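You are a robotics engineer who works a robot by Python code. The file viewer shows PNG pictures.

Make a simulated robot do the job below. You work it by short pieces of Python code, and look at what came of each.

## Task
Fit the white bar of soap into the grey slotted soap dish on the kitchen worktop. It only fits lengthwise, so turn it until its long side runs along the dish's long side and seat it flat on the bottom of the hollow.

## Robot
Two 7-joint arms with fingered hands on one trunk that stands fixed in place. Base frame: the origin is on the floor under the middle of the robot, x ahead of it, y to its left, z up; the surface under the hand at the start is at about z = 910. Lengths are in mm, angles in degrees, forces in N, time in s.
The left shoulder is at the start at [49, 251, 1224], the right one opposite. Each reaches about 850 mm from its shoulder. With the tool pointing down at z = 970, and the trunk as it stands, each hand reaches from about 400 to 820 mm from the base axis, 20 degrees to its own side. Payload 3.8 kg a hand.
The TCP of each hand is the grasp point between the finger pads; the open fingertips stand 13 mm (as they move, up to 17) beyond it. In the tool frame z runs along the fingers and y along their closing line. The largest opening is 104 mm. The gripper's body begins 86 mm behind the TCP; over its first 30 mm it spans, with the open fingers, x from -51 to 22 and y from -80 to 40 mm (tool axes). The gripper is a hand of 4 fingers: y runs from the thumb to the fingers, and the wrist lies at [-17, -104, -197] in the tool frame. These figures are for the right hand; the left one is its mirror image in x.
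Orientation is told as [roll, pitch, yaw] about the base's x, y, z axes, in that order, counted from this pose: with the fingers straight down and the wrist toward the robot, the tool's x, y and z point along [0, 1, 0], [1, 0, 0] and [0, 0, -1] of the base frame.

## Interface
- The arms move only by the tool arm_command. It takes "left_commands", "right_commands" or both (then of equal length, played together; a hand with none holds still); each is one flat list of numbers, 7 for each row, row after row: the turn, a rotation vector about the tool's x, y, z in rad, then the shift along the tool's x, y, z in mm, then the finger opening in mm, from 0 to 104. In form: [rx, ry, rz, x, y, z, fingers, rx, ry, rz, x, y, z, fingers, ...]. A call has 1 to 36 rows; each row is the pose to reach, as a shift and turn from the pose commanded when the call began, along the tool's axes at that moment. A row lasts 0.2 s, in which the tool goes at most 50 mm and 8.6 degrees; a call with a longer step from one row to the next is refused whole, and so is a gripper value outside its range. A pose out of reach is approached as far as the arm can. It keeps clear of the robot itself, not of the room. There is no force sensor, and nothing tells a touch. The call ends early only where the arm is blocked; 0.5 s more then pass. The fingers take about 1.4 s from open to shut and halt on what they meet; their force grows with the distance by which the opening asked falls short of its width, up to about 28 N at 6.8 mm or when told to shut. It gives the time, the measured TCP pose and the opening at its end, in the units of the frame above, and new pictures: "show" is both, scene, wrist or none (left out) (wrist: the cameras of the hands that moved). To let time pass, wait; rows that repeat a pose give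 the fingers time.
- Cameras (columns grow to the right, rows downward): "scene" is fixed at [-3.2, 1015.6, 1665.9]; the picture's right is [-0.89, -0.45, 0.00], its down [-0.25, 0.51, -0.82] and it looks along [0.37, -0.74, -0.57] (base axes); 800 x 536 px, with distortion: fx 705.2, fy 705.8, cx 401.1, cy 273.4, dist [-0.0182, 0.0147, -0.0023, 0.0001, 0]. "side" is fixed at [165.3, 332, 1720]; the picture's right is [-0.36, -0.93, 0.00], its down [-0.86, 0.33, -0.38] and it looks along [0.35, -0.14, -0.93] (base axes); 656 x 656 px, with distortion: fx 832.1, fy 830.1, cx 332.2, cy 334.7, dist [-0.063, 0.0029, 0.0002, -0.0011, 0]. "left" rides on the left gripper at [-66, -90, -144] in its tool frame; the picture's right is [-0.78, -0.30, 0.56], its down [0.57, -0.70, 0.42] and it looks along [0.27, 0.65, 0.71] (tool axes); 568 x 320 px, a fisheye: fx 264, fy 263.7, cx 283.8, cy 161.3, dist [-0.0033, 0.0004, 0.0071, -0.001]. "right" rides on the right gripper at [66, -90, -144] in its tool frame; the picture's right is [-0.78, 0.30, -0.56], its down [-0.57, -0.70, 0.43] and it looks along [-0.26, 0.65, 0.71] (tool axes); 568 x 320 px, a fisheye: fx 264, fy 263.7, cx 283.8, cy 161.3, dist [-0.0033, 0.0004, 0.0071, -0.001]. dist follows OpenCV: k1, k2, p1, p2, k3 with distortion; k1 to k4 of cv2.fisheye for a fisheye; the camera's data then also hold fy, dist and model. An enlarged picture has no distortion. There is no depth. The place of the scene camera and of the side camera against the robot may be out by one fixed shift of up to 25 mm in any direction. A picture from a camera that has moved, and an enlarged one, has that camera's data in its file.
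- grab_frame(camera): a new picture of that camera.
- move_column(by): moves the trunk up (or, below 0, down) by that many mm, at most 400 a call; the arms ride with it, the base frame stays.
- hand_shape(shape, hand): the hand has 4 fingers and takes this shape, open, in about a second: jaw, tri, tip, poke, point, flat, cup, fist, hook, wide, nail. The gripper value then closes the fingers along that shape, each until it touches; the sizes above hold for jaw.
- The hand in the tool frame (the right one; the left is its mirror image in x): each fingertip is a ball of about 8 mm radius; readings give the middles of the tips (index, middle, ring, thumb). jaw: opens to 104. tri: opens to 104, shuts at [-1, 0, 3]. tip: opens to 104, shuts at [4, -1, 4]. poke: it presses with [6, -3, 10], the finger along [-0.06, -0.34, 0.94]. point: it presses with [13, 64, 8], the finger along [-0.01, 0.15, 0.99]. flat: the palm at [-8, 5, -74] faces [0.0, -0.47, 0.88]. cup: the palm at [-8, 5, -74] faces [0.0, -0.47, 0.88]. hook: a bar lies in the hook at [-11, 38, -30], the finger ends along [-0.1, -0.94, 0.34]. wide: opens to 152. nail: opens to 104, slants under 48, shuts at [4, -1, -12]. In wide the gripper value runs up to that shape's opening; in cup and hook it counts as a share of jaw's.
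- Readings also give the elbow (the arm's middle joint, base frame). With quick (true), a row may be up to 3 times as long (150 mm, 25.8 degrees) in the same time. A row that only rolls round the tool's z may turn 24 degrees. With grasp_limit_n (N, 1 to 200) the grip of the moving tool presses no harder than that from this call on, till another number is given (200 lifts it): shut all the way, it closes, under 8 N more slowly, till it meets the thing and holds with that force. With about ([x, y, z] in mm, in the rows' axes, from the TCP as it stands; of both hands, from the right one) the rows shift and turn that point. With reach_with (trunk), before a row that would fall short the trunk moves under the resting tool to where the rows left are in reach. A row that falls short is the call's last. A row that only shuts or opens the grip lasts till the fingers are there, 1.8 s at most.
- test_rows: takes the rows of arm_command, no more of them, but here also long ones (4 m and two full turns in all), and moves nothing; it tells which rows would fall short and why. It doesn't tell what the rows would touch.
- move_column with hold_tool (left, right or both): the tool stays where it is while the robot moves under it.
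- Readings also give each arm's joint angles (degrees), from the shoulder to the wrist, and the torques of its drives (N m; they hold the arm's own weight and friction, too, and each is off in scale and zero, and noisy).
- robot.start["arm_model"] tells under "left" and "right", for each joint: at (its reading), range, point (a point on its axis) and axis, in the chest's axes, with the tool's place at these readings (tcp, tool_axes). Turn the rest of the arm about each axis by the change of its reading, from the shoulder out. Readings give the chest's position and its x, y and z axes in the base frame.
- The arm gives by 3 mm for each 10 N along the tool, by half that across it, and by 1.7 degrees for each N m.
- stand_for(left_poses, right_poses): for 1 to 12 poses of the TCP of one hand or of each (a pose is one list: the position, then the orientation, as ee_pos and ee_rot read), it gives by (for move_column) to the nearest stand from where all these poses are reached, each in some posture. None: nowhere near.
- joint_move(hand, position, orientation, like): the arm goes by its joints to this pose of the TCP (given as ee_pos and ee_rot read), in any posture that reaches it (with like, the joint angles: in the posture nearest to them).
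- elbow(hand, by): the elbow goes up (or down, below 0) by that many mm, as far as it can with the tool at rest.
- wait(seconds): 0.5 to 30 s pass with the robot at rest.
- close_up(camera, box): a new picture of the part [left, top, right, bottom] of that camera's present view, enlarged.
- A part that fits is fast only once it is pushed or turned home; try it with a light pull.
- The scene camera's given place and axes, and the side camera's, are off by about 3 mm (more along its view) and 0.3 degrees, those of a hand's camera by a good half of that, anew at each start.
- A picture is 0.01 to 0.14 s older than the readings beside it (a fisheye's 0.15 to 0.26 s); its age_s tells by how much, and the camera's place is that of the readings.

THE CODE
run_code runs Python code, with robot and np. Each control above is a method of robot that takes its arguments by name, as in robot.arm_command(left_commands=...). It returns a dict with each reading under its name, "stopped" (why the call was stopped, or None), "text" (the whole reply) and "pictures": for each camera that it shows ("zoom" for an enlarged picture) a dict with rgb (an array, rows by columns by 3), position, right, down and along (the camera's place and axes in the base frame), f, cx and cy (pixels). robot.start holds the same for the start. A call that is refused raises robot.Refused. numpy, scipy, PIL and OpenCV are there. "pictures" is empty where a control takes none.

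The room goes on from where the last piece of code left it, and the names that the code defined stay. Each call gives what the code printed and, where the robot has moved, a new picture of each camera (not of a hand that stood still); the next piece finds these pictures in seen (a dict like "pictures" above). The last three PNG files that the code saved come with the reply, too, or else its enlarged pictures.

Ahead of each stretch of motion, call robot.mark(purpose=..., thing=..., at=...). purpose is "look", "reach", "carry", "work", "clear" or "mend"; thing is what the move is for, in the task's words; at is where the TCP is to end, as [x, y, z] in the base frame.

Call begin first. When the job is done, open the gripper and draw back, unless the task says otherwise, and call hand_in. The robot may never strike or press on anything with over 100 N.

Request:
begin()

```text
The code runs in /workdir/runs/start0.
time: 0.0
left_ee_pos: [416.9, 461.4, 1221.1]
left_ee_rot: [-0.1, 0.1, -0.1]
left_gripper_width: 103.6
left_shape: jaw
left_fingertips: [[-12.1, 58.8, 3.2], [11.1, 59.5, 3.6], [35.0, 60.0, 0.3], [0.2, -60.6, 0.8]]
left_joint angles: [57.2, 78.9, -7.9, 111.9, 82.9, -101.4, 23.4]
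left_joint torques: [7.36, 7.47, 4.97, -0.1, -0.29, 0.77, 0.1]
left_elbow: [117.6, 565.5, 1206.3]
right_ee_pos: [426.9, 69.3, 1220.5]
right_ee_rot: [-0.1, 0.1, 0.0]
right_gripper_width: 103.5
right_shape: jaw
right_fingertips: [[11.7, 58.7, 2.9], [-10.7, 59.8, 4.2], [-35.2, 59.0, -0.1], [-0.1, -60.6, 1.3]]
right_joint angles: [121.8, 4.1, -81.3, 98.7, -98.5, 99.3, -86.9]
right_joint torques: [15.55, 1.67, 8.97, -3.97, -1.13, 0.01, 0.05]
right_elbow: [334.2, -245.1, 1376.1]
trunk travel left (down, up): [-375.0, 381.0]
chest position: [31.2, 2.4, 1224.3]
chest axes: [[0.9969, -0.0001, -0.0793], [0.0, 1.0, -0.0017], [0.0793, 0.0017, 0.9969]]
at 0 s; pictures: scene, right, left, side
```

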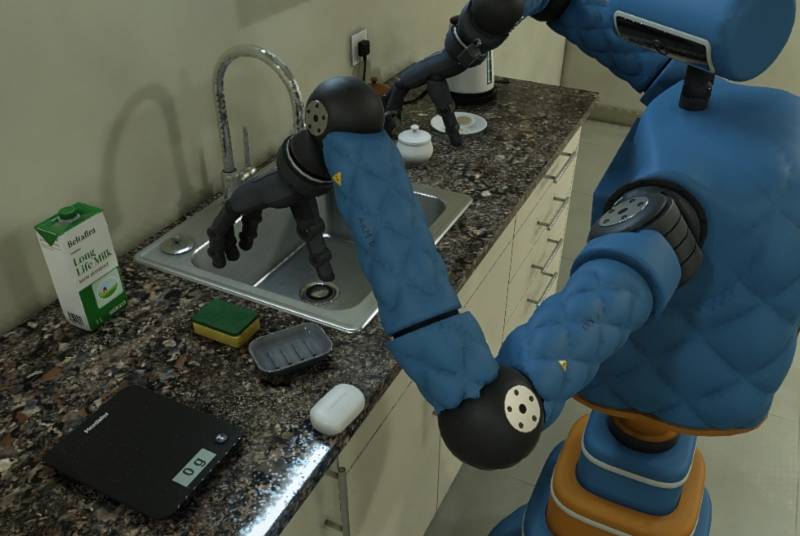

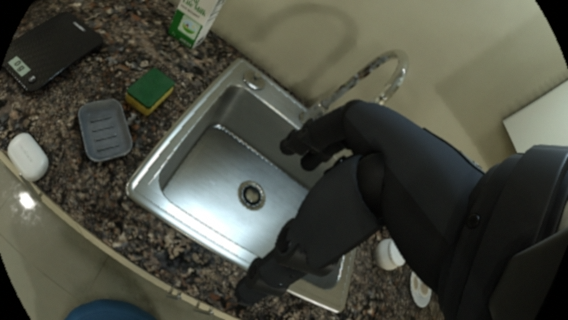

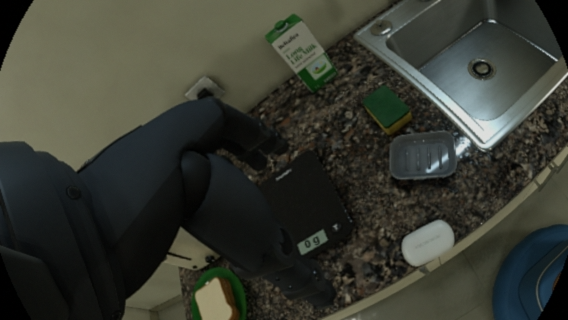

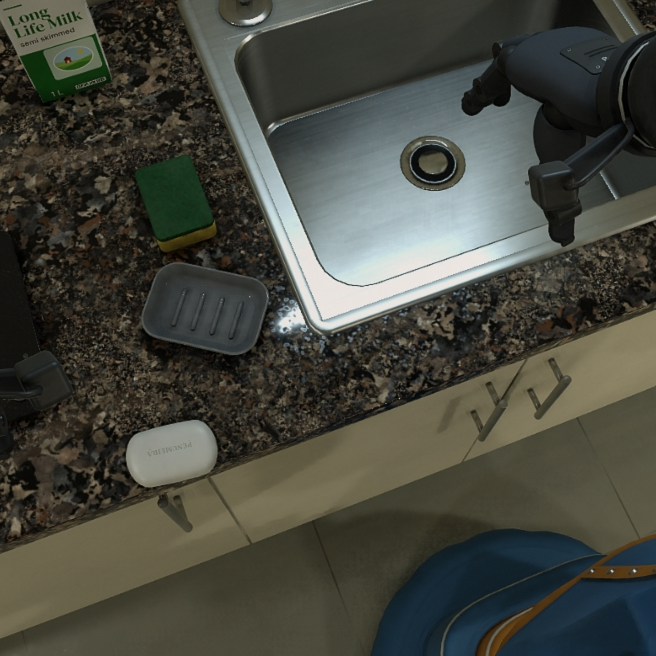

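```python
import json
print(robot.start.keys())
print(robot.start['arm_model'])
for k,p in robot.start['pictures'].items():
    print(k,{a:(b if a!='rgb' else b.shape) for a,b in p.items()})
from PIL import Image
Z={}
def zoom(name,cam,box):
    r=robot.close_up(camera=cam,box=box)
    p=r['pictures']['zoom']; Z[name]=p
    Image.fromarray(p['rgb']).save(name+'.png')
    print(name,{a:(b if a!='rgb' else b.shape) for a,b in p.items()})
    return p
zoom('side_soap','side',[112,395,232,515])
zoom('side_dish','side',[130,235,280,385])
zoom('scene_both','scene',[230,305,390,445])
```

```text
dict_keys(['stopped', 'text', 'time', 'left_ee_pos', 'left_ee_rot', 'left_gripper_width', 'left_shape', 'left_fingertips', 'left_joint angles', 'left_joint torques', 'left_elbow', 'right_ee_pos', 'right_ee_rot', 'right_gripper_width', 'right_shape', 'right_fingertips', 'right_joint angles', 'right_joint torques', 'right_elbow', 'trunk travel left (down, up)', 'chest position', 'chest axes', 'pictures', 'arm_model'])
{'left': {'at': [57.22, 78.89, -7.94, 111.87, 82.9, -101.4, 23.42], 'range': [[-66.0, 170.0], [-23.0, 147.0], [-147.0, 147.0], [2.0, 144.0], [-164.0, 164.0], [-115.0, 115.0], [-172.0, 172.0]], 'point': [[16.5, 179.5, 1.0], [16.5, 248.5, 1.1], [32.1, 343.5, -8.8], [87.9, 564.1, -9.3], [151.0, 553.5, 67.1], [260.5, 474.3, 217.8], [297.0, 474.4, 176.7]], 'axis': [[0.0001, -1.0, -0.0017], [0.539, -0.0014, 0.8423], [-0.1621, -0.9815, 0.1022], [0.7442, -0.1896, -0.6405], [-0.541, 0.3914, -0.7444], [-0.2968, -0.917, -0.2664], [-0.6645, -0.002, 0.7473]], 'slides': [False, False, False, False, False, False, False], 'tcp': [380.5, 458.0, 30.3], 'tool_axes': [[-0.0002, 1.0, 0.0025], [0.9967, 0.0, 0.081], [0.081, 0.0025, -0.9967]]}, 'right': {'at': [121.78, 4.15, -81.26, 98.68, -98.47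, 99.27, -86.88], 'range': [[-66.0, 170.0], [-23.0, 147.0], [-147.0, 147.0], [2.0, 144.0], [-164.0, 164.0], [-115.0, 115.0], [-172.0, 172.0]], 'point': [[16.5, -183.7, 0.4], [16.5, -252.8, 0.2], [98.4, -259.8, 51.3], [288.8, -247.2, 175.3], [299.4, -151.1, 199.8], [269.6, 48.3, 217.4], [306.1, 48.4, 176.3]], 'axis': [[0.0001, -1.0, -0.0017], [0.5291, 0.0015, -0.8485], [0.8463, -0.0731, 0.5276], [-0.5323, -0.1531, 0.8326], [-0.1474, 0.9852, 0.0869], [-0.7461, -0.0531, -0.6637], [0.6646, 0.0019, -0.7472]], 'slides': [False, False, False, False, False, False, False], 'tcp': [389.6, 65.6, 30.0], 'tool_axes': [[-0.0002, 1.0, 0.0023], [0.9967, 0.0, 0.0811], [0.0811, 0.0023, -0.9967]]}}
scene {'position': array([  -3.2, 1015.6, 1665.9]), 'right': array([-0.8948, -0.4466,  0.    ]), 'down': array([-0.2531,  0.5072, -0.8238]), 'along': array([ 0.3679, -0.7371, -0.5668]), 'f': 705.2, 'cx': 401.1, 'cy': 273.4, 'fy': 705.8, 'dist': array([-0.0182,  0.0147, -0.0023,  0.0001,  0.    ]), 'model': 'radial', 'age_s': 0.08, 'rgb': (536, 800, 3)}
right {'position': array([ 334.5,  135.5, 1363.4]), 'right': array([ 0.2972, -0.7751,  0.5576]), 'down': array([-0.7014, -0.5735, -0.4233]), 'along': array([ 0.6479, -0.2653, -0.7141]), 'f': 264.0, 'cx': 283.8, 'cy': 161.3, 'fy': 263.7, 'dist': array([-0.0033,  0.0004,  0.0071, -0.001 ]), 'model': 'fisheye', 'age_s': 0.183, 'rgb': (320, 568, 3)}
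left {'position': array([ 328.5,  395.8, 1366. ]), 'right': array([-0.2972, -0.7757, -0.5567]), 'down': array([-0.7025,  0.5725, -0.4227]), 'along': array([ 0.6466,  0.2655, -0.7152]), 'f': 264.0, 'cx': 283.8, 'cy': 161.3, 'fy': 263.7, 'dist': array([-0.0033,  0.0004,  0.0071, -0.001 ]), 'model': 'fisheye', 'age_s': 0.168, 'rgb': (320, 568, 3)}
side {'position': array([ 165.3,  332. , 1720. ]), 'right': array([-0.3602, -0.9329,  0.    ]), 'down': array([-0.8647,  0.3338, -0.3754]), 'along': array([ 0.3502, -0.1352, -0.9269]), 'f': 832.1, 'cx': 332.2, 'cy': 334.7, 'fy': 830.1, 'dist': array([-0.063 ,  0.0029,  0.0002, -0.0011,  0.    ]), 'model': 'radial', 'age_s': 0.096, 'rgb': (656, 656, 3)}
side_soap {'position': array([ 165.3,  332. , 1720. ]), 'right': array([-0.3602, -0.9329,  0.    ]), 'down': array([-0.8647,  0.3338, -0.3754]), 'along': array([ 0.3502, -0.1352, -0.9269]), 'f': 4495.1, 'cx': 1197.4, 'cy': -327.0, 'age_s': 0.096, 'rgb': (656, 656, 3)}
side_dish {'position': array([ 165.3,  332. , 1720. ]), 'right': array([-0.3602, -0.9329,  0.    ]), 'down': array([-0.8647,  0.3338, -0.3754]), 'along': array([ 0.3502, -0.1352, -0.9269]), 'f': 3615.7, 'cx': 882.4, 'cy': 436.0, 'age_s': 0.096, 'rgb': (656, 656, 3)}
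scene_both {'position': array([  -3.2, 1015.6, 1665.9]), 'right': array([-0.8948, -0.4466,  0.    ]), 'down': array([-0.2531,  0.5072, -0.8238]), 'along': array([ 0.3679, -0.7371, -0.5668]), 'f': 2695.0, 'cx': 749.1, 'cy': -120.7, 'age_s': 0.08, 'rgb': (538, 800, 3)}
at 0 s; pictures: side_soap.png, side_dish.png, scene_both.png
```

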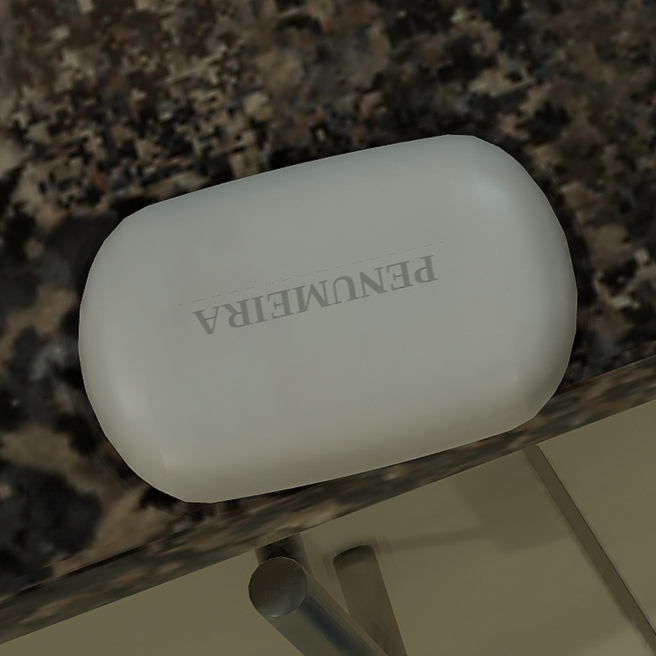

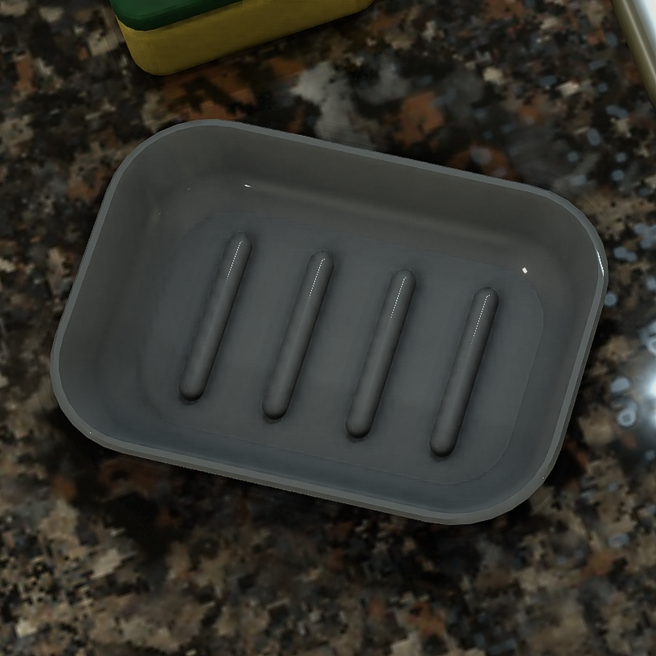

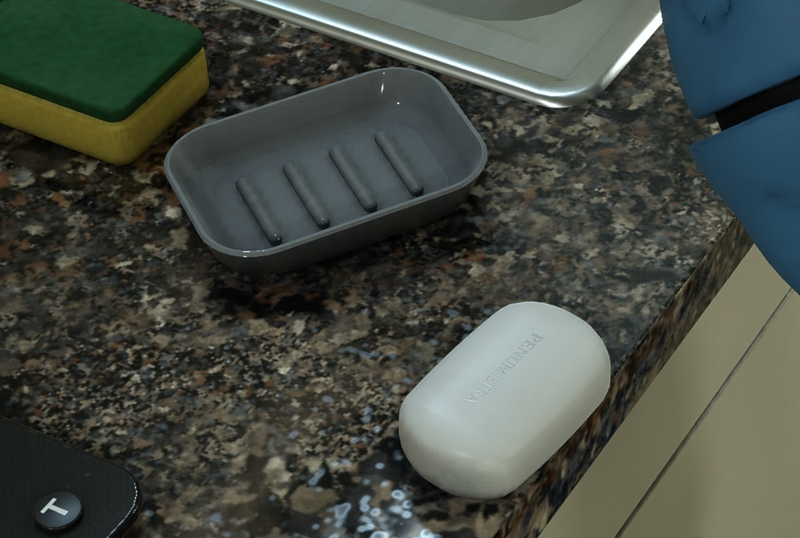

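```python
zoom('left_both','left',[365,110,485,290])
zoom('right_both','right',[0,80,150,200])
zoom('scene_soap','scene',[290,370,390,445])
```

```text
left_both {'position': array([ 328.5,  395.8, 1366. ]), 'right': array([-0.2972, -0.7757, -0.5567]), 'down': array([-0.7025,  0.5725, -0.4227]), 'along': array([ 0.6466,  0.2655, -0.7152]), 'f': 608.5, 'cx': -139.3, 'cy': 150.8, 'age_s': 0.168, 'rgb': (568, 568, 3)}
right_both {'position': array([ 334.5,  135.5, 1363.4]), 'right': array([ 0.2972, -0.7751,  0.5576]), 'down': array([-0.7014, -0.5735, -0.4233]), 'along': array([ 0.6479, -0.2653, -0.7141]), 'f': 411.8, 'cx': 797.2, 'cy': 346.2, 'age_s': 0.183, 'rgb': (568, 568, 3)}
scene_soap {'position': array([  -3.2, 1015.6, 1665.9]), 'right': array([-0.8948, -0.4466,  0.    ]), 'down': array([-0.2531,  0.5072, -0.8238]), 'along': array([ 0.3679, -0.7371, -0.5668]), 'f': 5025.1, 'cx': 836.5, 'cy': -688.6, 'age_s': 0.08, 'rgb': (538, 800, 3)}
at 0 s; pictures: left_both.png, right_both.png, scene_soap.png
```

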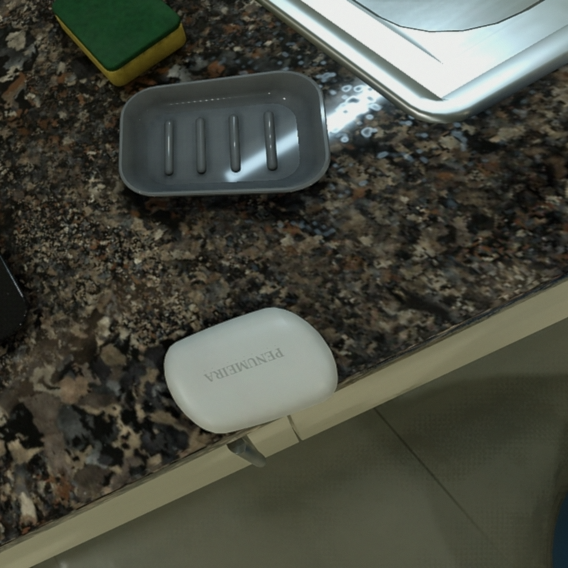

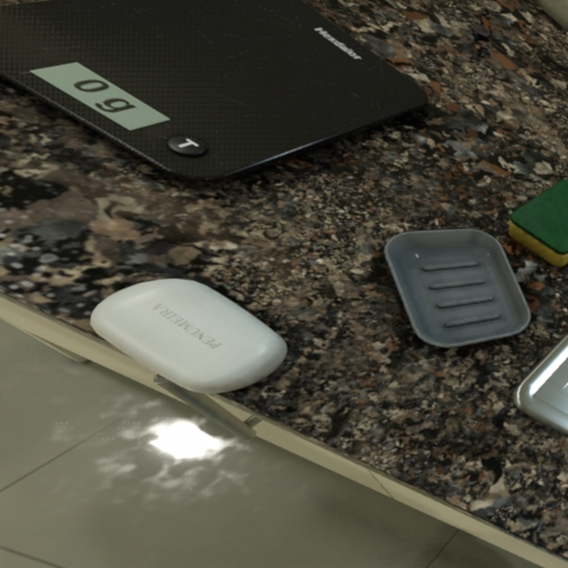

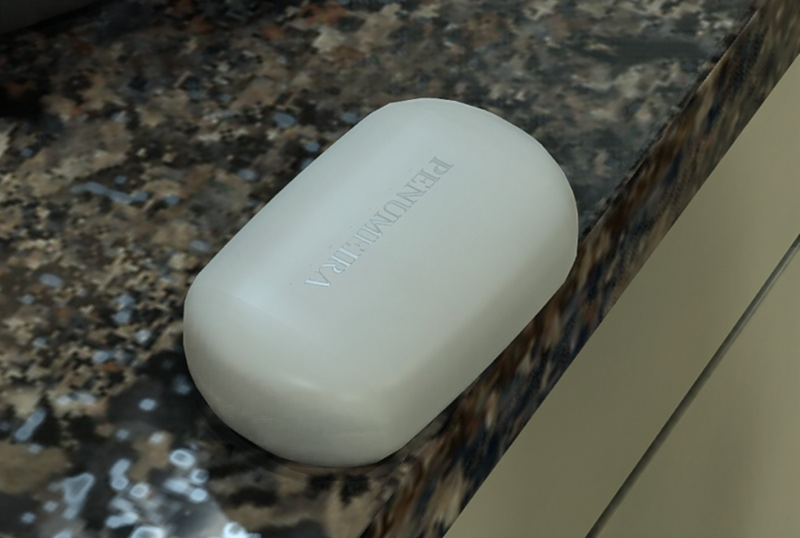

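```python
import cv2
from scipy.optimize import least_squares
from scipy.spatial.transform import Rotation as Rot
np.set_printoptions(precision=2,suppress=True,linewidth=150)
def ray(p,uv):
    u,v=uv
    fy=p.get('fy',p['f'])
    if 'dist' in p and p['dist'] is not None:
        K=np.array([[p['f'],0,p['cx']],[0,fy,p['cy']],[0,0,1.]])
        pt=np.array([[[u,v]]],float)
        if p['model']=='fisheye': x,y=cv2.fisheye.undistortPoints(pt,K,np.array(p['dist'],float))[0,0]
        else: x,y=cv2.undistortPoints(pt,K,np.array(p['dist'],float))[0,0]
    else: x,y=(u-p['cx'])/p['f'],(v-p['cy'])/fy
    d=p['along']+x*p['right']+y*p['down']
    return np.array(p['position'],float),d/np.linalg.norm(d)
def proj(p,X,sh=np.zeros(3)):
    X=np.atleast_2d(X)-p['position']-sh
    C=np.stack([X@p['right'],X@p['down'],X@p['along']],1)
    fy=p.get('fy',p['f'])
    if 'dist' in p and p['dist'] is not None:
        K=np.array([[p['f'],0,p['cx']],[0,fy,p['cy']],[0,0,1.]])
        if p['model']=='fisheye': return cv2.fisheye.projectPoints(C[None],np.zeros(3),np.zeros(3),K,np.array(p['dist'],float))[0].reshape(-1,2)
        return cv2.projectPoints(C,np.zeros(3),np.zeros(3),K,np.array(p['dist'],float))[0].reshape(-1,2)
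    return np.stack([p['cx']+p['f']*C[:,0]/C[:,2],p['cy']+fy*C[:,1]/C[:,2]],1)
def tri(obs):
    A=np.zeros((3,3));b=np.zeros(3);R=[]
    for p,uv in obs:
        o,d=ray(p,uv);M=np.eye(3)-np.outer(d,d);A+=M;b+=M@o;R.append((o,M))
    X=np.linalg.solve(A,b)
    return X,np.array([np.linalg.norm(M@(X-o)) for o,M in R])
def onz(p,uv,z,sh=np.zeros(3)):
    o,d=ray(p,uv);o=o+sh;return o+d*(z-o[2])/d[2]
rs=dict(side_dish=[(241,238),(191,392),(321,256),(275,410),(403,274),(358,428),(487,292),(442,447)],
scene_both=[(242,182),(276,239),(289,166),(324,222),(335,151),(370,206),(381,136),(417,190)],
left_both=[(169,122),(169,171),(201,119),(202,170),(234,116),(236,168),(269,114),(272,166)],
right_both=[(479,264),(423,267),(485,281),(431,286),(492,298),(438,304),(498,317),(446,324)])
for i in range(8):
    a=tri([(Z[k],rs[k][i]) for k in ('side_dish','scene_both')]);b=tri([(Z[k],rs[k][i]) for k in ('left_both','right_both')])
    print(a,b,b[0]-a[0])
ts=dict(side_soap=[(437,257),(192,311)],scene_soap=[(433,157),(304,279)],left_both=[(279,347),(203,374)],right_both=[(222,343),(162,302)])
for i in range(2):
    a=tri([(Z[k],ts[k][i]) for k in ('side_soap','scene_soap')]);b=tri([(Z[k],ts[k][i]) for k in ('left_both','right_both')])
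    print(a,b,b[0]-a[0])
```

```text
(array([571.1 , 342.4 , 921.42]), array([0.72, 0.72])) (array([571.02, 324.69, 916.19]), array([0.97, 0.97])) [ -0.08 -17.72  -5.23]
(array([536.94, 365.83, 921.87]), array([0.1, 0.1])) (array([534.25, 348.26, 922.73]), array([1.31, 1.31])) [ -2.7  -17.57   0.86]
(array([559.01, 325.67, 922.07]), array([0.86, 0.86])) (array([557.67, 307.55, 918.45]), array([1.1, 1.1])) [ -1.33 -18.12  -3.62]
(array([525.22, 348.48, 921.91]), array([0.11, 0.11])) (array([522.76, 331.14, 921.59]), array([1.09, 1.09])) [ -2.46 -17.34  -0.32]
(array([547.35, 308.58, 921.79]), array([0.9, 0.9])) (array([545.62, 290.71, 919.33]), array([0.99, 0.99])) [ -1.73 -17.87  -2.46]
(array([513.86, 331.44, 921.6 ]), array([0.04, 0.04])) (array([510.91, 314.42, 922.96]), array([1.03, 1.03])) [ -2.96 -17.02   1.36]
(array([535.63, 291.08, 921.35]), array([0.95, 0.95])) (array([532.93, 274.02, 918.48]), array([1.53, 1.53])) [ -2.69 -17.06  -2.87]
(array([501.89, 314.28, 921.66]), array([0.14, 0.14])) (array([499.66, 297.27, 921.6 ]), array([1.4, 1.4])) [ -2.23 -17.01  -0.06]
(array([403.44, 384.6 , 943.16]), array([0.24, 0.24])) (array([402.05, 367.32, 943.27]), array([0.36, 0.36])) [ -1.4  -17.28   0.11]
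(array([408.42, 427.41, 945.28]), array([0.34, 0.34])) (array([407.97, 409.86, 940.57]), array([0.24, 0.24])) [ -0.45 -17.54  -4.71]
at 0 s; pictures: none, as the robot has not moved
```

```python
SH=np.array([-1.8,-17.5,-1.5])
def rect(p,z,sh,x0=340,x1=640,y0=220,y1=500,s=3):
    xs=np.arange(x1,x0,-1/s);ys=np.arange(y1,y0,-1/s)
    X,Y=np.meshgrid(xs,ys,indexing='ij')
    P=np.stack([X.ravel(),Y.ravel(),np.full(X.size,z)],1)
    uv=proj(p,P,sh).reshape(X.shape+(2,)).astype(np.float32)
    return cv2.remap(p['rgb'],uv[...,0],uv[...,1],cv2.INTER_CUBIC)
zoom('side_all','side',[100,230,360,490])
zoom('scene_all','scene',[200,290,440,450])
ims={k:rect(Z[k],910,SH if k[0]=='s' else np.zeros(3)) for k in ('side_all','scene_all','left_both','right_both')}
Image.fromarray(np.vstack([np.hstack([ims['side_all'],ims['scene_all']]),np.hstack([ims['left_both'],ims['right_both']])])).save('rect.png')
g={k:cv2.cvtColor(v,cv2.COLOR_RGB2GRAY) for k,v in ims.items()}
matches=[]
for (x,y) in [(460,360),(460,400),(460,300),(430,290),(470,260),(480,420),(430,450),(520,410),(560,390),(410,320),(420,260),(580,350),(480,340)]:
    r=int((640-x)*3);c=int((500-y)*3);h=36
    t=g['side_all'][r-h:r+h,c-h:c+h]
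    obs={'side_all':np.array([x,y,910.])};out=[]
    for k in ('scene_all','left_both','right_both'):
        W=g[k][r-h-24:r+h+24,c-h-24:c+h+24]
        m=cv2.matchTemplate(W,t,cv2.TM_CCOEFF_NORMED);_,mx,_,l=cv2.minMaxLoc(m)
        dx,dy=-(l[1]-24)/3,-(l[0]-24)/3
        out.append((k,round(mx,2),round(dx,1),round(dy,1)))
        if mx>0.55: obs[k]=np.array([x+dx,y+dy,910.])
    uv={k:proj(Z[k],v,SH if k[0]=='s' else np.zeros(3))[0] for k,v in obs.items()}
    matches.append(uv)
    print(x,y,out)
    if len(uv)==4:
        a=tri([(Z[k],uv[k]) for k in ('side_all','scene_all')]);b=tri([(Z[k],uv[k]) for k in ('left_both','right_both')]);print('    ',a,b,b[0]-a[0])
```

```text
side_all {'position': array([ 165.3,  332. , 1720. ]), 'right': array([-0.36, -0.93,  0.  ]), 'down': array([-0.86,  0.33, -0.38]), 'along': array([ 0.35, -0.14, -0.93]), 'f': 2082.2, 'cx': 585.3, 'cy': 264.0, 'age_s': 0.096, 'rgb': (656, 656, 3)}
scene_all {'position': array([  -3.2, 1015.6, 1665.9]), 'right': array([-0.89, -0.45,  0.  ]), 'down': array([-0.25,  0.51, -0.82]), 'along': array([ 0.37, -0.74, -0.57]), 'f': 2342.9, 'cx': 670.4, 'cy': -53.4, 'age_s': 0.08, 'rgb': (538, 800, 3)}
460 360 [('scene_all', 0.94, 0.0, -2.7), ('left_both', 0.98, 0.3, -0.3), ('right_both', 0.96, -1.7, 0.7)]
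     (array([460.42, 377.26, 914.4 ]), array([0.31, 0.31])) (array([458.79, 359.85, 911.95]), array([0.94, 0.94])) [ -1.63 -17.41  -2.45]
460 400 [('scene_all', 0.87, 0.0, -2.7), ('left_both', 0.98, 0.0, -0.3), ('right_both', 0.94, -1.7, 0.3)]
     (array([460.43, 417.11, 914.39]), array([0.31, 0.31])) (array([458.78, 399.66, 911.4 ]), array([0.78, 0.78])) [ -1.65 -17.45  -2.99]
460 300 [('scene_all', 0.93, 0.0, -2.7), ('left_both', 0.94, 0.3, -0.7), ('right_both', 0.94, -1.7, 1.0)]
     (array([460.41, 317.48, 914.41]), array([0.31, 0.31])) (array([458.51, 300.03, 912.97]), array([0.93, 0.93])) [ -1.91 -17.45  -1.44]
430 290 [('scene_all', 0.98, -0.3, -2.3), ('left_both', 0.99, 0.3, -0.7), ('right_both', 0.97, -1.3, 1.0)]
     (array([430.54, 307.48, 914.01]), array([0.42, 0.42])) (array([428.88, 290.07, 912.92]), array([0.78, 0.78])) [ -1.66 -17.41  -1.09]
470 260 [('scene_all', 0.9, 0.0, -2.7), ('left_both', 0.97, 0.7, -0.7), ('right_both', 0.86, -1.7, 1.3)]
     (array([470.37, 277.64, 914.42]), array([0.31, 0.31])) (array([468.45, 260.48, 913.47]), array([1.08, 1.08])) [ -1.92 -17.16  -0.95]
480 420 [('scene_all', 0.89, 0.0, -2.7), ('left_both', 0.97, 0.0, 0.0), ('right_both', 0.95, -2.0, 0.3)]
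     (array([480.36, 437.03, 914.39]), array([0.31, 0.31])) (array([478.69, 419.93, 910.97]), array([0.93, 0.93])) [ -1.67 -17.1   -3.42]
430 450 [('scene_all', 0.42, 0.3, -2.7), ('left_both', 0.7, -0.3, -0.3), ('right_both', 0.62, 0.3, -5.7)]
520 410 [('scene_all', 0.99, 0.0, -2.7), ('left_both', 0.97, 0.3, 0.0), ('right_both', 0.92, -2.0, 0.7)]
     (array([520.21, 427.07, 914.4 ]), array([0.3, 0.3])) (array([518.49, 409.93, 911.65]), array([1.05, 1.05])) [ -1.72 -17.14  -2.75]
560 390 [('scene_all', 0.94, 0.0, -2.7), ('left_both', 0.94, 0.3, 0.0), ('right_both', 0.66, -2.3, 0.7)]
     (array([560.06, 407.15, 914.41]), array([0.3, 0.3])) (array([558.14, 390.03, 911.7 ]), array([1.16, 1.16])) [ -1.91 -17.12  -2.71]
410 320 [('scene_all', 0.04, -0.3, -2.3), ('left_both', 0.98, 0.3, -0.7), ('right_both', 0.95, -1.3, 1.0)]
420 260 [('scene_all', 0.98, -0.3, -2.3), ('left_both', 0.98, 0.3, -1.0), ('right_both', 0.95, -1.3, 1.3)]
     (array([420.57, 277.58, 914.01]), array([0.43, 0.43])) (array([418.73, 260.27, 914.02]), array([0.78, 0.78])) [ -1.83 -17.31   0.01]
580 350 [('scene_all', 0.24, -5.7, 8.0), ('left_both', 0.95, -1.0, -1.3), ('right_both', 0.46, 3.3, 8.0)]
480 340 [('scene_all', 0.94, 0.0, -2.7), ('left_both', 0.94, 0.3, -0.3), ('right_both', 0.93, -1.7, 0.7)]
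     (array([480.34, 357.33, 914.41]), array([0.31, 0.31])) (array([478.72, 339.95, 911.92]), array([0.92, 0.92])) [ -1.63 -17.38  -2.49]
at 0 s; pictures: side_all.png, scene_all.png, rect.png
```

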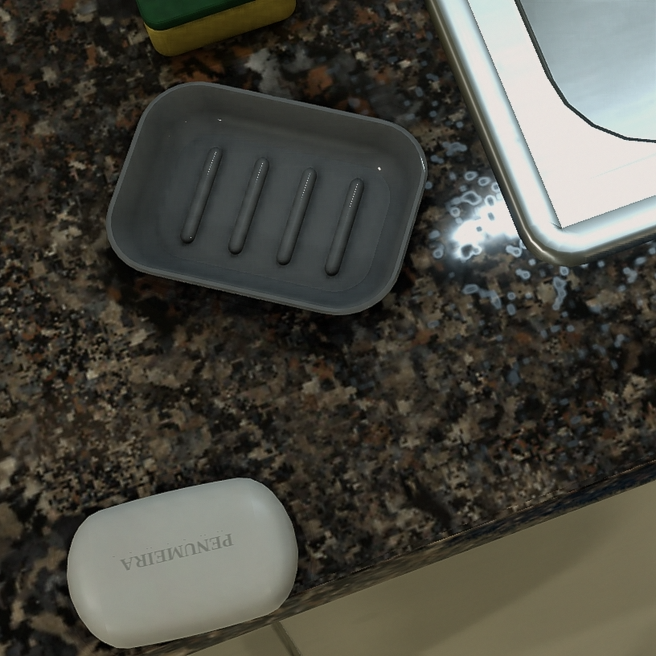

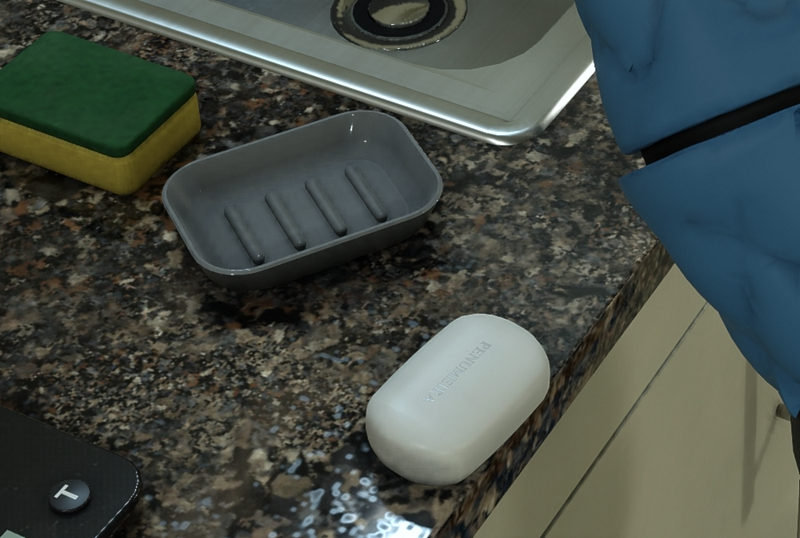

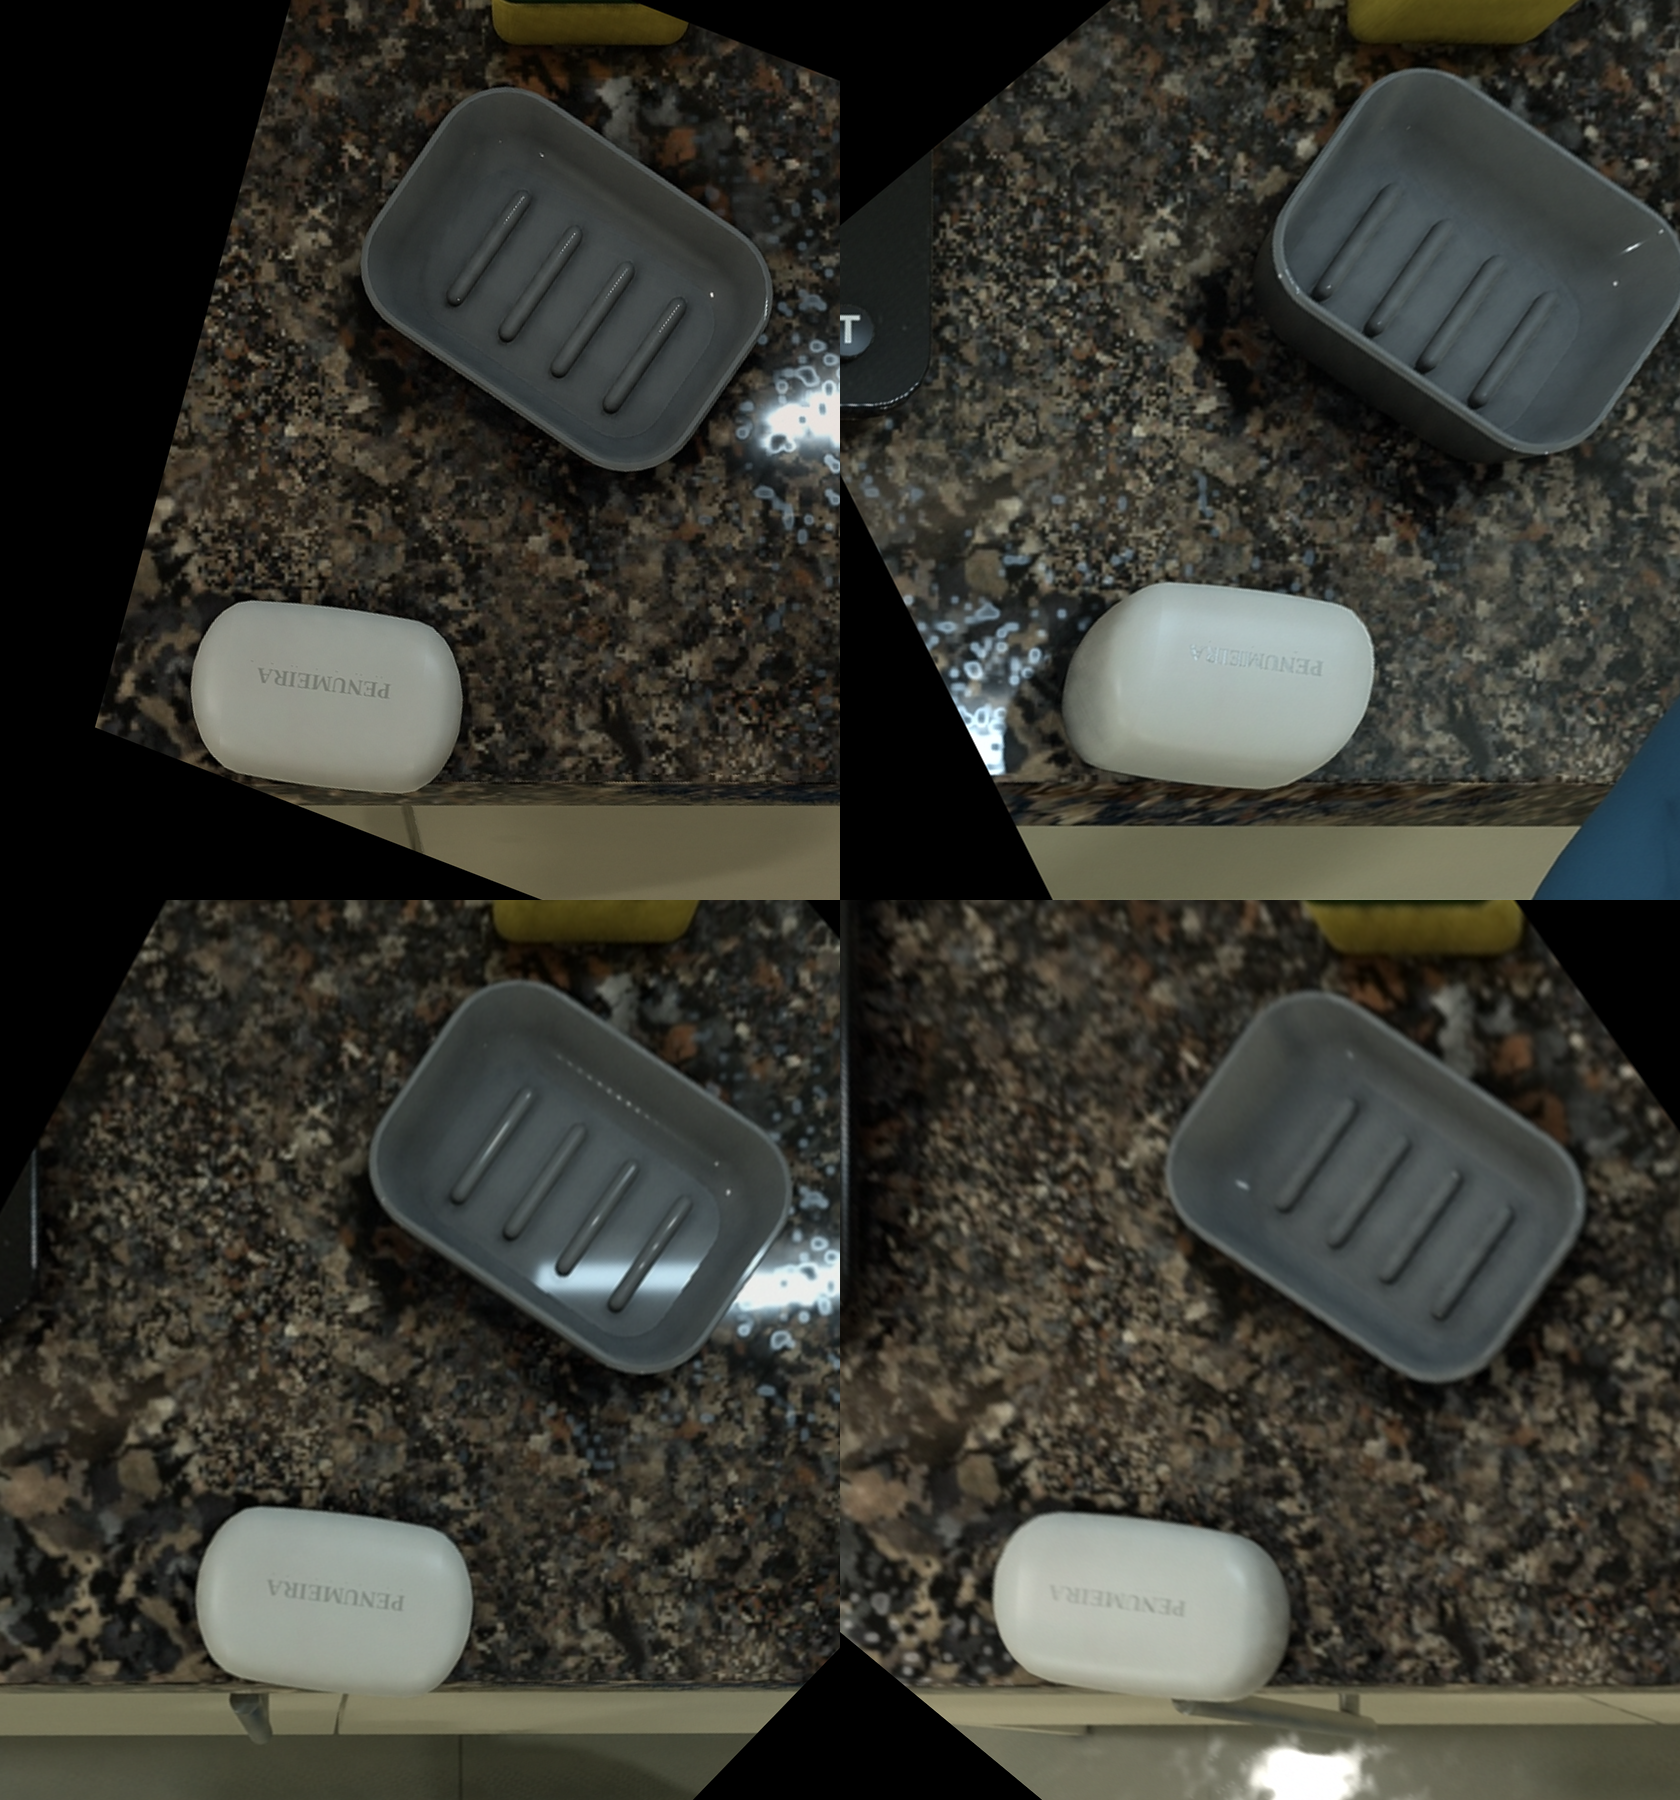

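```python
def sd_rr(P,c,ang,a,b,r):
    u=np.array([np.cos(ang),np.sin(ang)]);v=np.array([-u[1],u[0]])
    q=np.stack([np.abs((P-c)@u)-(a-r),np.abs((P-c)@v)-(b-r)],1)
    return np.linalg.norm(np.maximum(q,0),axis=1)+np.minimum(q.max(1),0)-r
rim={'side_dish':[(222,120),(300,135),(400,157),(500,179),(545,189),(585,210),(605,250),(607,280),(590,345),(570,420),(552,478),(520,510),(470,524),(430,519),(300,488),(200,464),(110,443),(68,415),(51,370),(62,320),(85,245),(108,183),(135,145),(175,124)],
'scene_both':[(164,164),(175,143),(200,127),(280,101),(370,71),(400,67),(430,75),(448,92),(470,122),(487,150),(484,168),(460,188),(400,206),(330,231),(275,250),(245,256),(215,247),(198,229),(180,198)]}
def f(x):
    out=[]
    for k,pts in rim.items():
        P=np.array([onz(Z[k],uv,x[6])[:2] for uv in pts]);out.append(sd_rr(P,x[:2],x[2],x[3],x[4],x[5]))
    return np.concatenate(out)
s=least_squares(f,[536,328,np.radians(56),60,43,20,940]);print(s.x,np.degrees(s.x[2]),np.std(s.fun))
dish_fit=s.x
# soap silhouettes
def sil(k,seed,thr):
    im=cv2.GaussianBlur(Z[k]['rgb'],(0,0),1.0).astype(int)
    m=((im[...,2]>thr)&(im[...,0]-im[...,2]<24)).astype(np.uint8)
    m=cv2.morphologyEx(m,cv2.MORPH_OPEN,np.ones((9,9),np.uint8))
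    n,l=cv2.connectedComponents(m);m=(l==l[seed[1],seed[0]]).astype(np.uint8)
    c=max(cv2.findContours(m,cv2.RETR_EXTERNAL,cv2.CHAIN_APPROX_NONE)[0],key=len)[:,0]
    return c
sp={'side_soap':[(150,205),(230,183),(330,158),(445,135),(475,136),(510,157),(545,197),(568,245),(577,300),(572,350),(560,385),(537,415),(505,430),(400,458),(300,484),(210,502),(180,500),(145,483),(110,445),(87,395),(79,345),(83,295),(97,255),(122,221)],
'scene_soap':[(390,103),(425,98),(465,102),(505,119),(545,150),(570,190),(579,225),(575,262),(555,295),(500,349),(440,407),(392,453),(355,467),(310,465),(260,447),(215,412),(190,365),(183,320),(187,292),(205,265),(280,196),(350,133)]}
# model: superellipsoid-like; fit by support function
def soap_pts(x):
    cx,cy,ang,a,b,h,e1,e2=x
    th=np.linspace(0,2*np.pi,120,endpoint=False);ph=np.linspace(-np.pi/2,np.pi/2,41)
    T,Pp=np.meshgrid(th,ph);sg=lambda v,e:np.sign(v)*np.abs(v)**e
    X=a*sg(np.cos(Pp),e1)*sg(np.cos(T),e2);Y=b*sg(np.cos(Pp),e1)*sg(np.sin(T),e2);Zz=h*sg(np.sin(Pp),e1)
    c,s_=np.cos(ang),np.sin(ang)
    return np.stack([cx+c*X-s_*Y,cy+s_*X+c*Y,914.4+h+Zz],-1).reshape(-1,3)
def f2(x):
    P=soap_pts(x);out=[]
    for k,pts in sp.items():
        h=cv2.convexHull(proj(Z[k],P).astype(np.float32))
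        out+= [cv2.pointPolygonTest(h,(float(u),float(v)),True)/5.3 for u,v in pts]
    return np.array(out)
s=least_squares(f2,[404,406,np.radians(83),44,28,15,.5,.5],diff_step=1e-3,x_scale=[1,1,.02,1,1,1,.05,.05]);print(s.x,np.degrees(s.x[2]),np.std(s.fun))
soap_fit=s.x
print('edge',[onz(Z['side_all'],uv,914.4) for uv in [(400,572),(650,470)]])
```

```text
[536.42 328.3    0.97  61.72  43.83  22.9  937.18] 55.396114713460115 0.5248270175466531
[403.6  406.65   1.44  42.78  26.93  14.38   0.38   0.55] 82.73671115891898 0.6487557595670662
edge [array([373.87, 329.7 , 914.4 ]), array([377.1 , 222.39, 914.4 ])]
at 0 s; pictures: none, as the robot has not moved
```

```python
zoom('scene_hand','scene',[180,140,380,300])
zoom('side_rhand','side',[440,20,656,260])
R0=np.array([[0,1,0],[1,0,0],[0,0,-1.]]).T
def Rof(rpy): return Rot.from_euler('xyz',rpy,degrees=True).as_matrix()@R0
st=robot.start
for nm in ('left','right'):
    R=Rof(st[nm+'_ee_rot']);T=np.array(st[nm+'_ee_pos'])+np.array(st[nm+'_fingertips'])@R.T
    print(nm,T)
    if nm=='left':
        im=Z['scene_hand']['rgb'].copy();k='scene_hand'
    else:
        im=Z['side_rhand']['rgb'].copy();k='side_rhand'
    for t in T:
        uv=proj(Z[k],t,SH)[0];d=(t-Z[k]['position']-SH)@Z[k]['along']
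        cv2.circle(im,(int(uv[0]),int(uv[1])),int(8*Z[k]['f']/d),(255,0,0),1)
    Image.fromarray(np.clip((im/255.)**0.6*255,0,255).astype(np.uint8)).save(k+'.png')
print(robot.stand_for(left_poses=[[402,389,938,0,0,-7.3],[535,311,946,0,0,-34.6],[402,389,1020,0,0,-7.3],[535,311,1080,0,0,-34.6]])['text'])
```

```text
scene_hand {'position': array([  -3.2, 1015.6, 1665.9]), 'right': array([-0.89, -0.45,  0.  ]), 'down': array([-0.25,  0.51, -0.82]), 'along': array([ 0.37, -0.74, -0.57]), 'f': 2368.9, 'cx': 807.3, 'cy': 447.4, 'age_s': 0.08, 'rgb': (538, 800, 3)}
side_rhand {'position': array([ 165.3,  332. , 1720. ]), 'right': array([-0.36, -0.93,  0.  ]), 'down': array([-0.86,  0.33, -0.38]), 'along': array([ 0.35, -0.14, -0.93]), 'f': 2210.6, 'cx': -254.9, 'cy': 855.3, 'age_s': 0.096, 'rgb': (656, 656, 3)}
left [[ 475.67  449.19 1217.82]
 [ 476.41  472.39 1217.38]
 [ 476.96  496.29 1220.63]
 [ 356.3   461.7  1220.41]]
right [[ 485.59   80.99 1217.48]
 [ 486.69   58.59 1216.21]
 [ 485.9    34.1  1220.56]
 [ 366.3    69.2  1219.31]]
by: 0.0
at 0 s; pictures: scene, side, scene_hand.png, side_rhand.png
```

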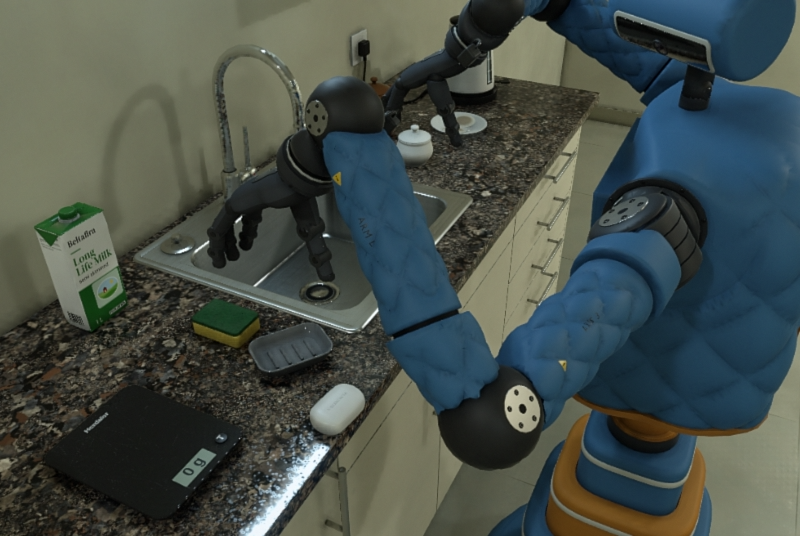

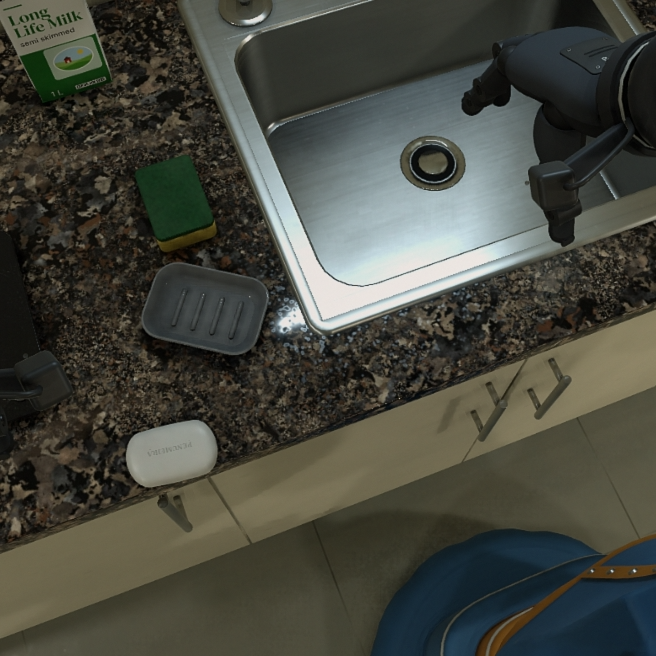

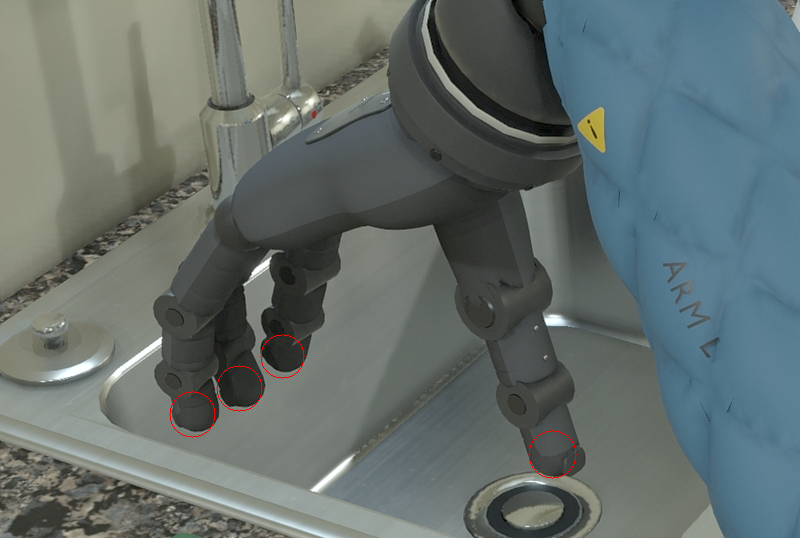

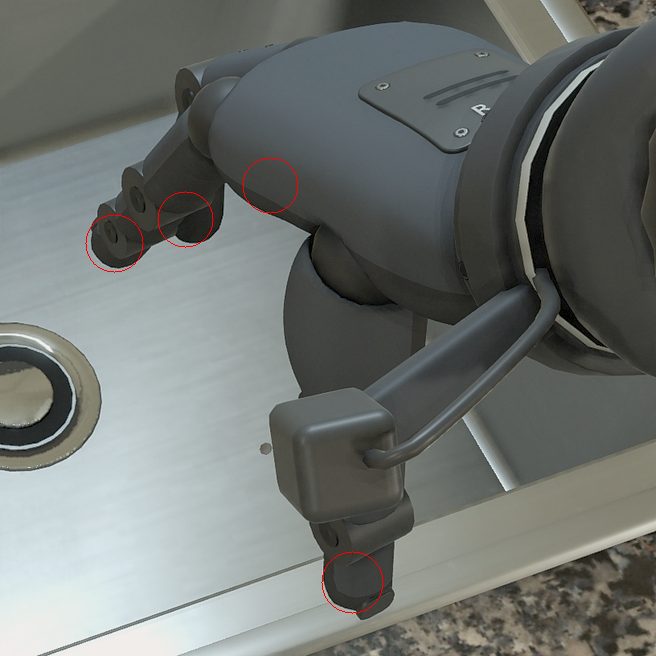

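```python
cmd={'p':np.array(st['left_ee_pos'],float),'R':Rof(st['left_ee_rot']),'g':104.}
def rows_for(poses):
    out=[]
    for p,R,g in poses:
        out+=list(Rot.from_matrix(cmd['R'].T@R).as_rotvec())+list(cmd['R'].T@(np.array(p)-cmd['p']))+[float(g)]
    return [float(v) for v in out]
def ease(n):
    t=np.arange(1,n+1)/n
    return 0.5-0.5*np.cos(np.pi*t)
def line(p,R,g,n,frm=None):
    p0,Ra,g0=frm or (cmd['p'],cmd['R'],cmd['g'])
    rv=Rot.from_matrix(Ra.T@R).as_rotvec()
    return [(p0+(np.array(p)-p0)*s,Ra@Rot.from_rotvec(rv*s).as_matrix(),g0+(g-g0)*s) for s in ease(n)]
def go(poses,**kw):
    global last
    last=robot.arm_command(left_commands=rows_for(poses),**kw)
    cmd['p'],cmd['R'],cmd['g']=np.array(poses[-1][0],float),poses[-1][1],poses[-1][2]
    print(last['stopped'],'cmd',cmd['p']);
    for k in ('time','left_ee_pos','left_ee_rot','left_gripper_width','left_fingertips','left_joint angles','left_joint torques','left_elbow','chest position'): print(' ',k,last.get(k))
    return last
Rg=Rof([0,0,-7.3])
P=line([401.3,385.2,985],Rg,76,10)
print(robot.test_rows(left_commands=rows_for(P+line([401.3,385.2,938],Rg,76,4,P[-1])+[([401,385,990],Rg,50),([534,308,990],Rof([0,0,-34.6]),50),([534,308,946],Rof([0,0,-34.6]),50)]))['text'])
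```

```text
every row is in reach
left fingertips at the last pose, as now bent (base frame): [[576.0, 265.0, 944.0], [589.0, 283.0, 943.0], [603.0, 303.0, 947.0], [484.0, 342.0, 946.0]]
at 0 s; pictures: scene, side
```

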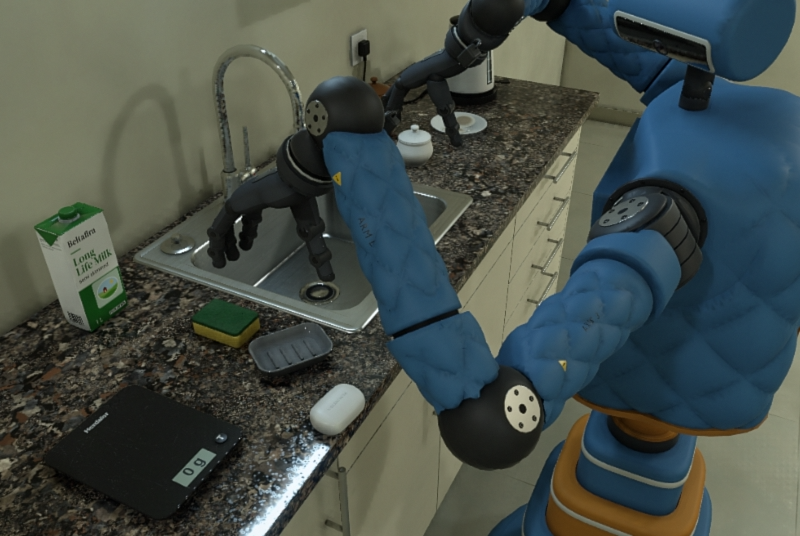

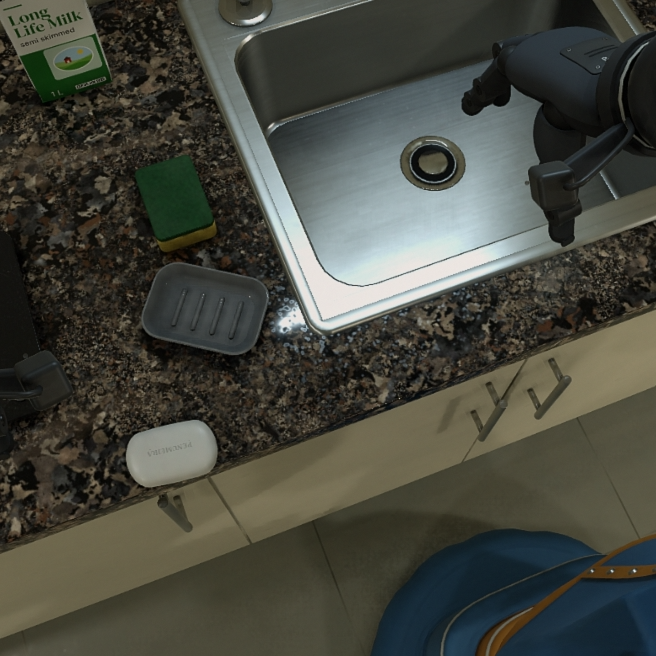

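```python
robot.mark(purpose='reach',thing='white bar of soap',at=[401.3,385.2,938])
r=go(line([401.3,385.2,975],Rg,76,10))
```

```text
None cmd [401.3 385.2 975. ]
  time 3.3
  left_ee_pos [401.0, 387.3, 976.0]
  left_ee_rot [0.1, -0.4, -7.0]
  left_gripper_width 76.2
  left_fingertips [[-11.0, 46.3, 4.9], [11.4, 45.0, 4.5], [33.3, 46.3, 0.1], [-0.6, -47.1, 3.4]]
  left_joint angles [-3.0, 51.8, 19.7, 133.6, 53.7, -86.2, 17.1]
  left_joint torques [5.41, 9.86, 4.29, 3.0, -0.2, 0.83, 0.12]
  left_elbow [50.8, 512.0, 1028.0]
  chest position [32.8, 1.8, 1223.0]
at 3 s; pictures: scene, left, side
```

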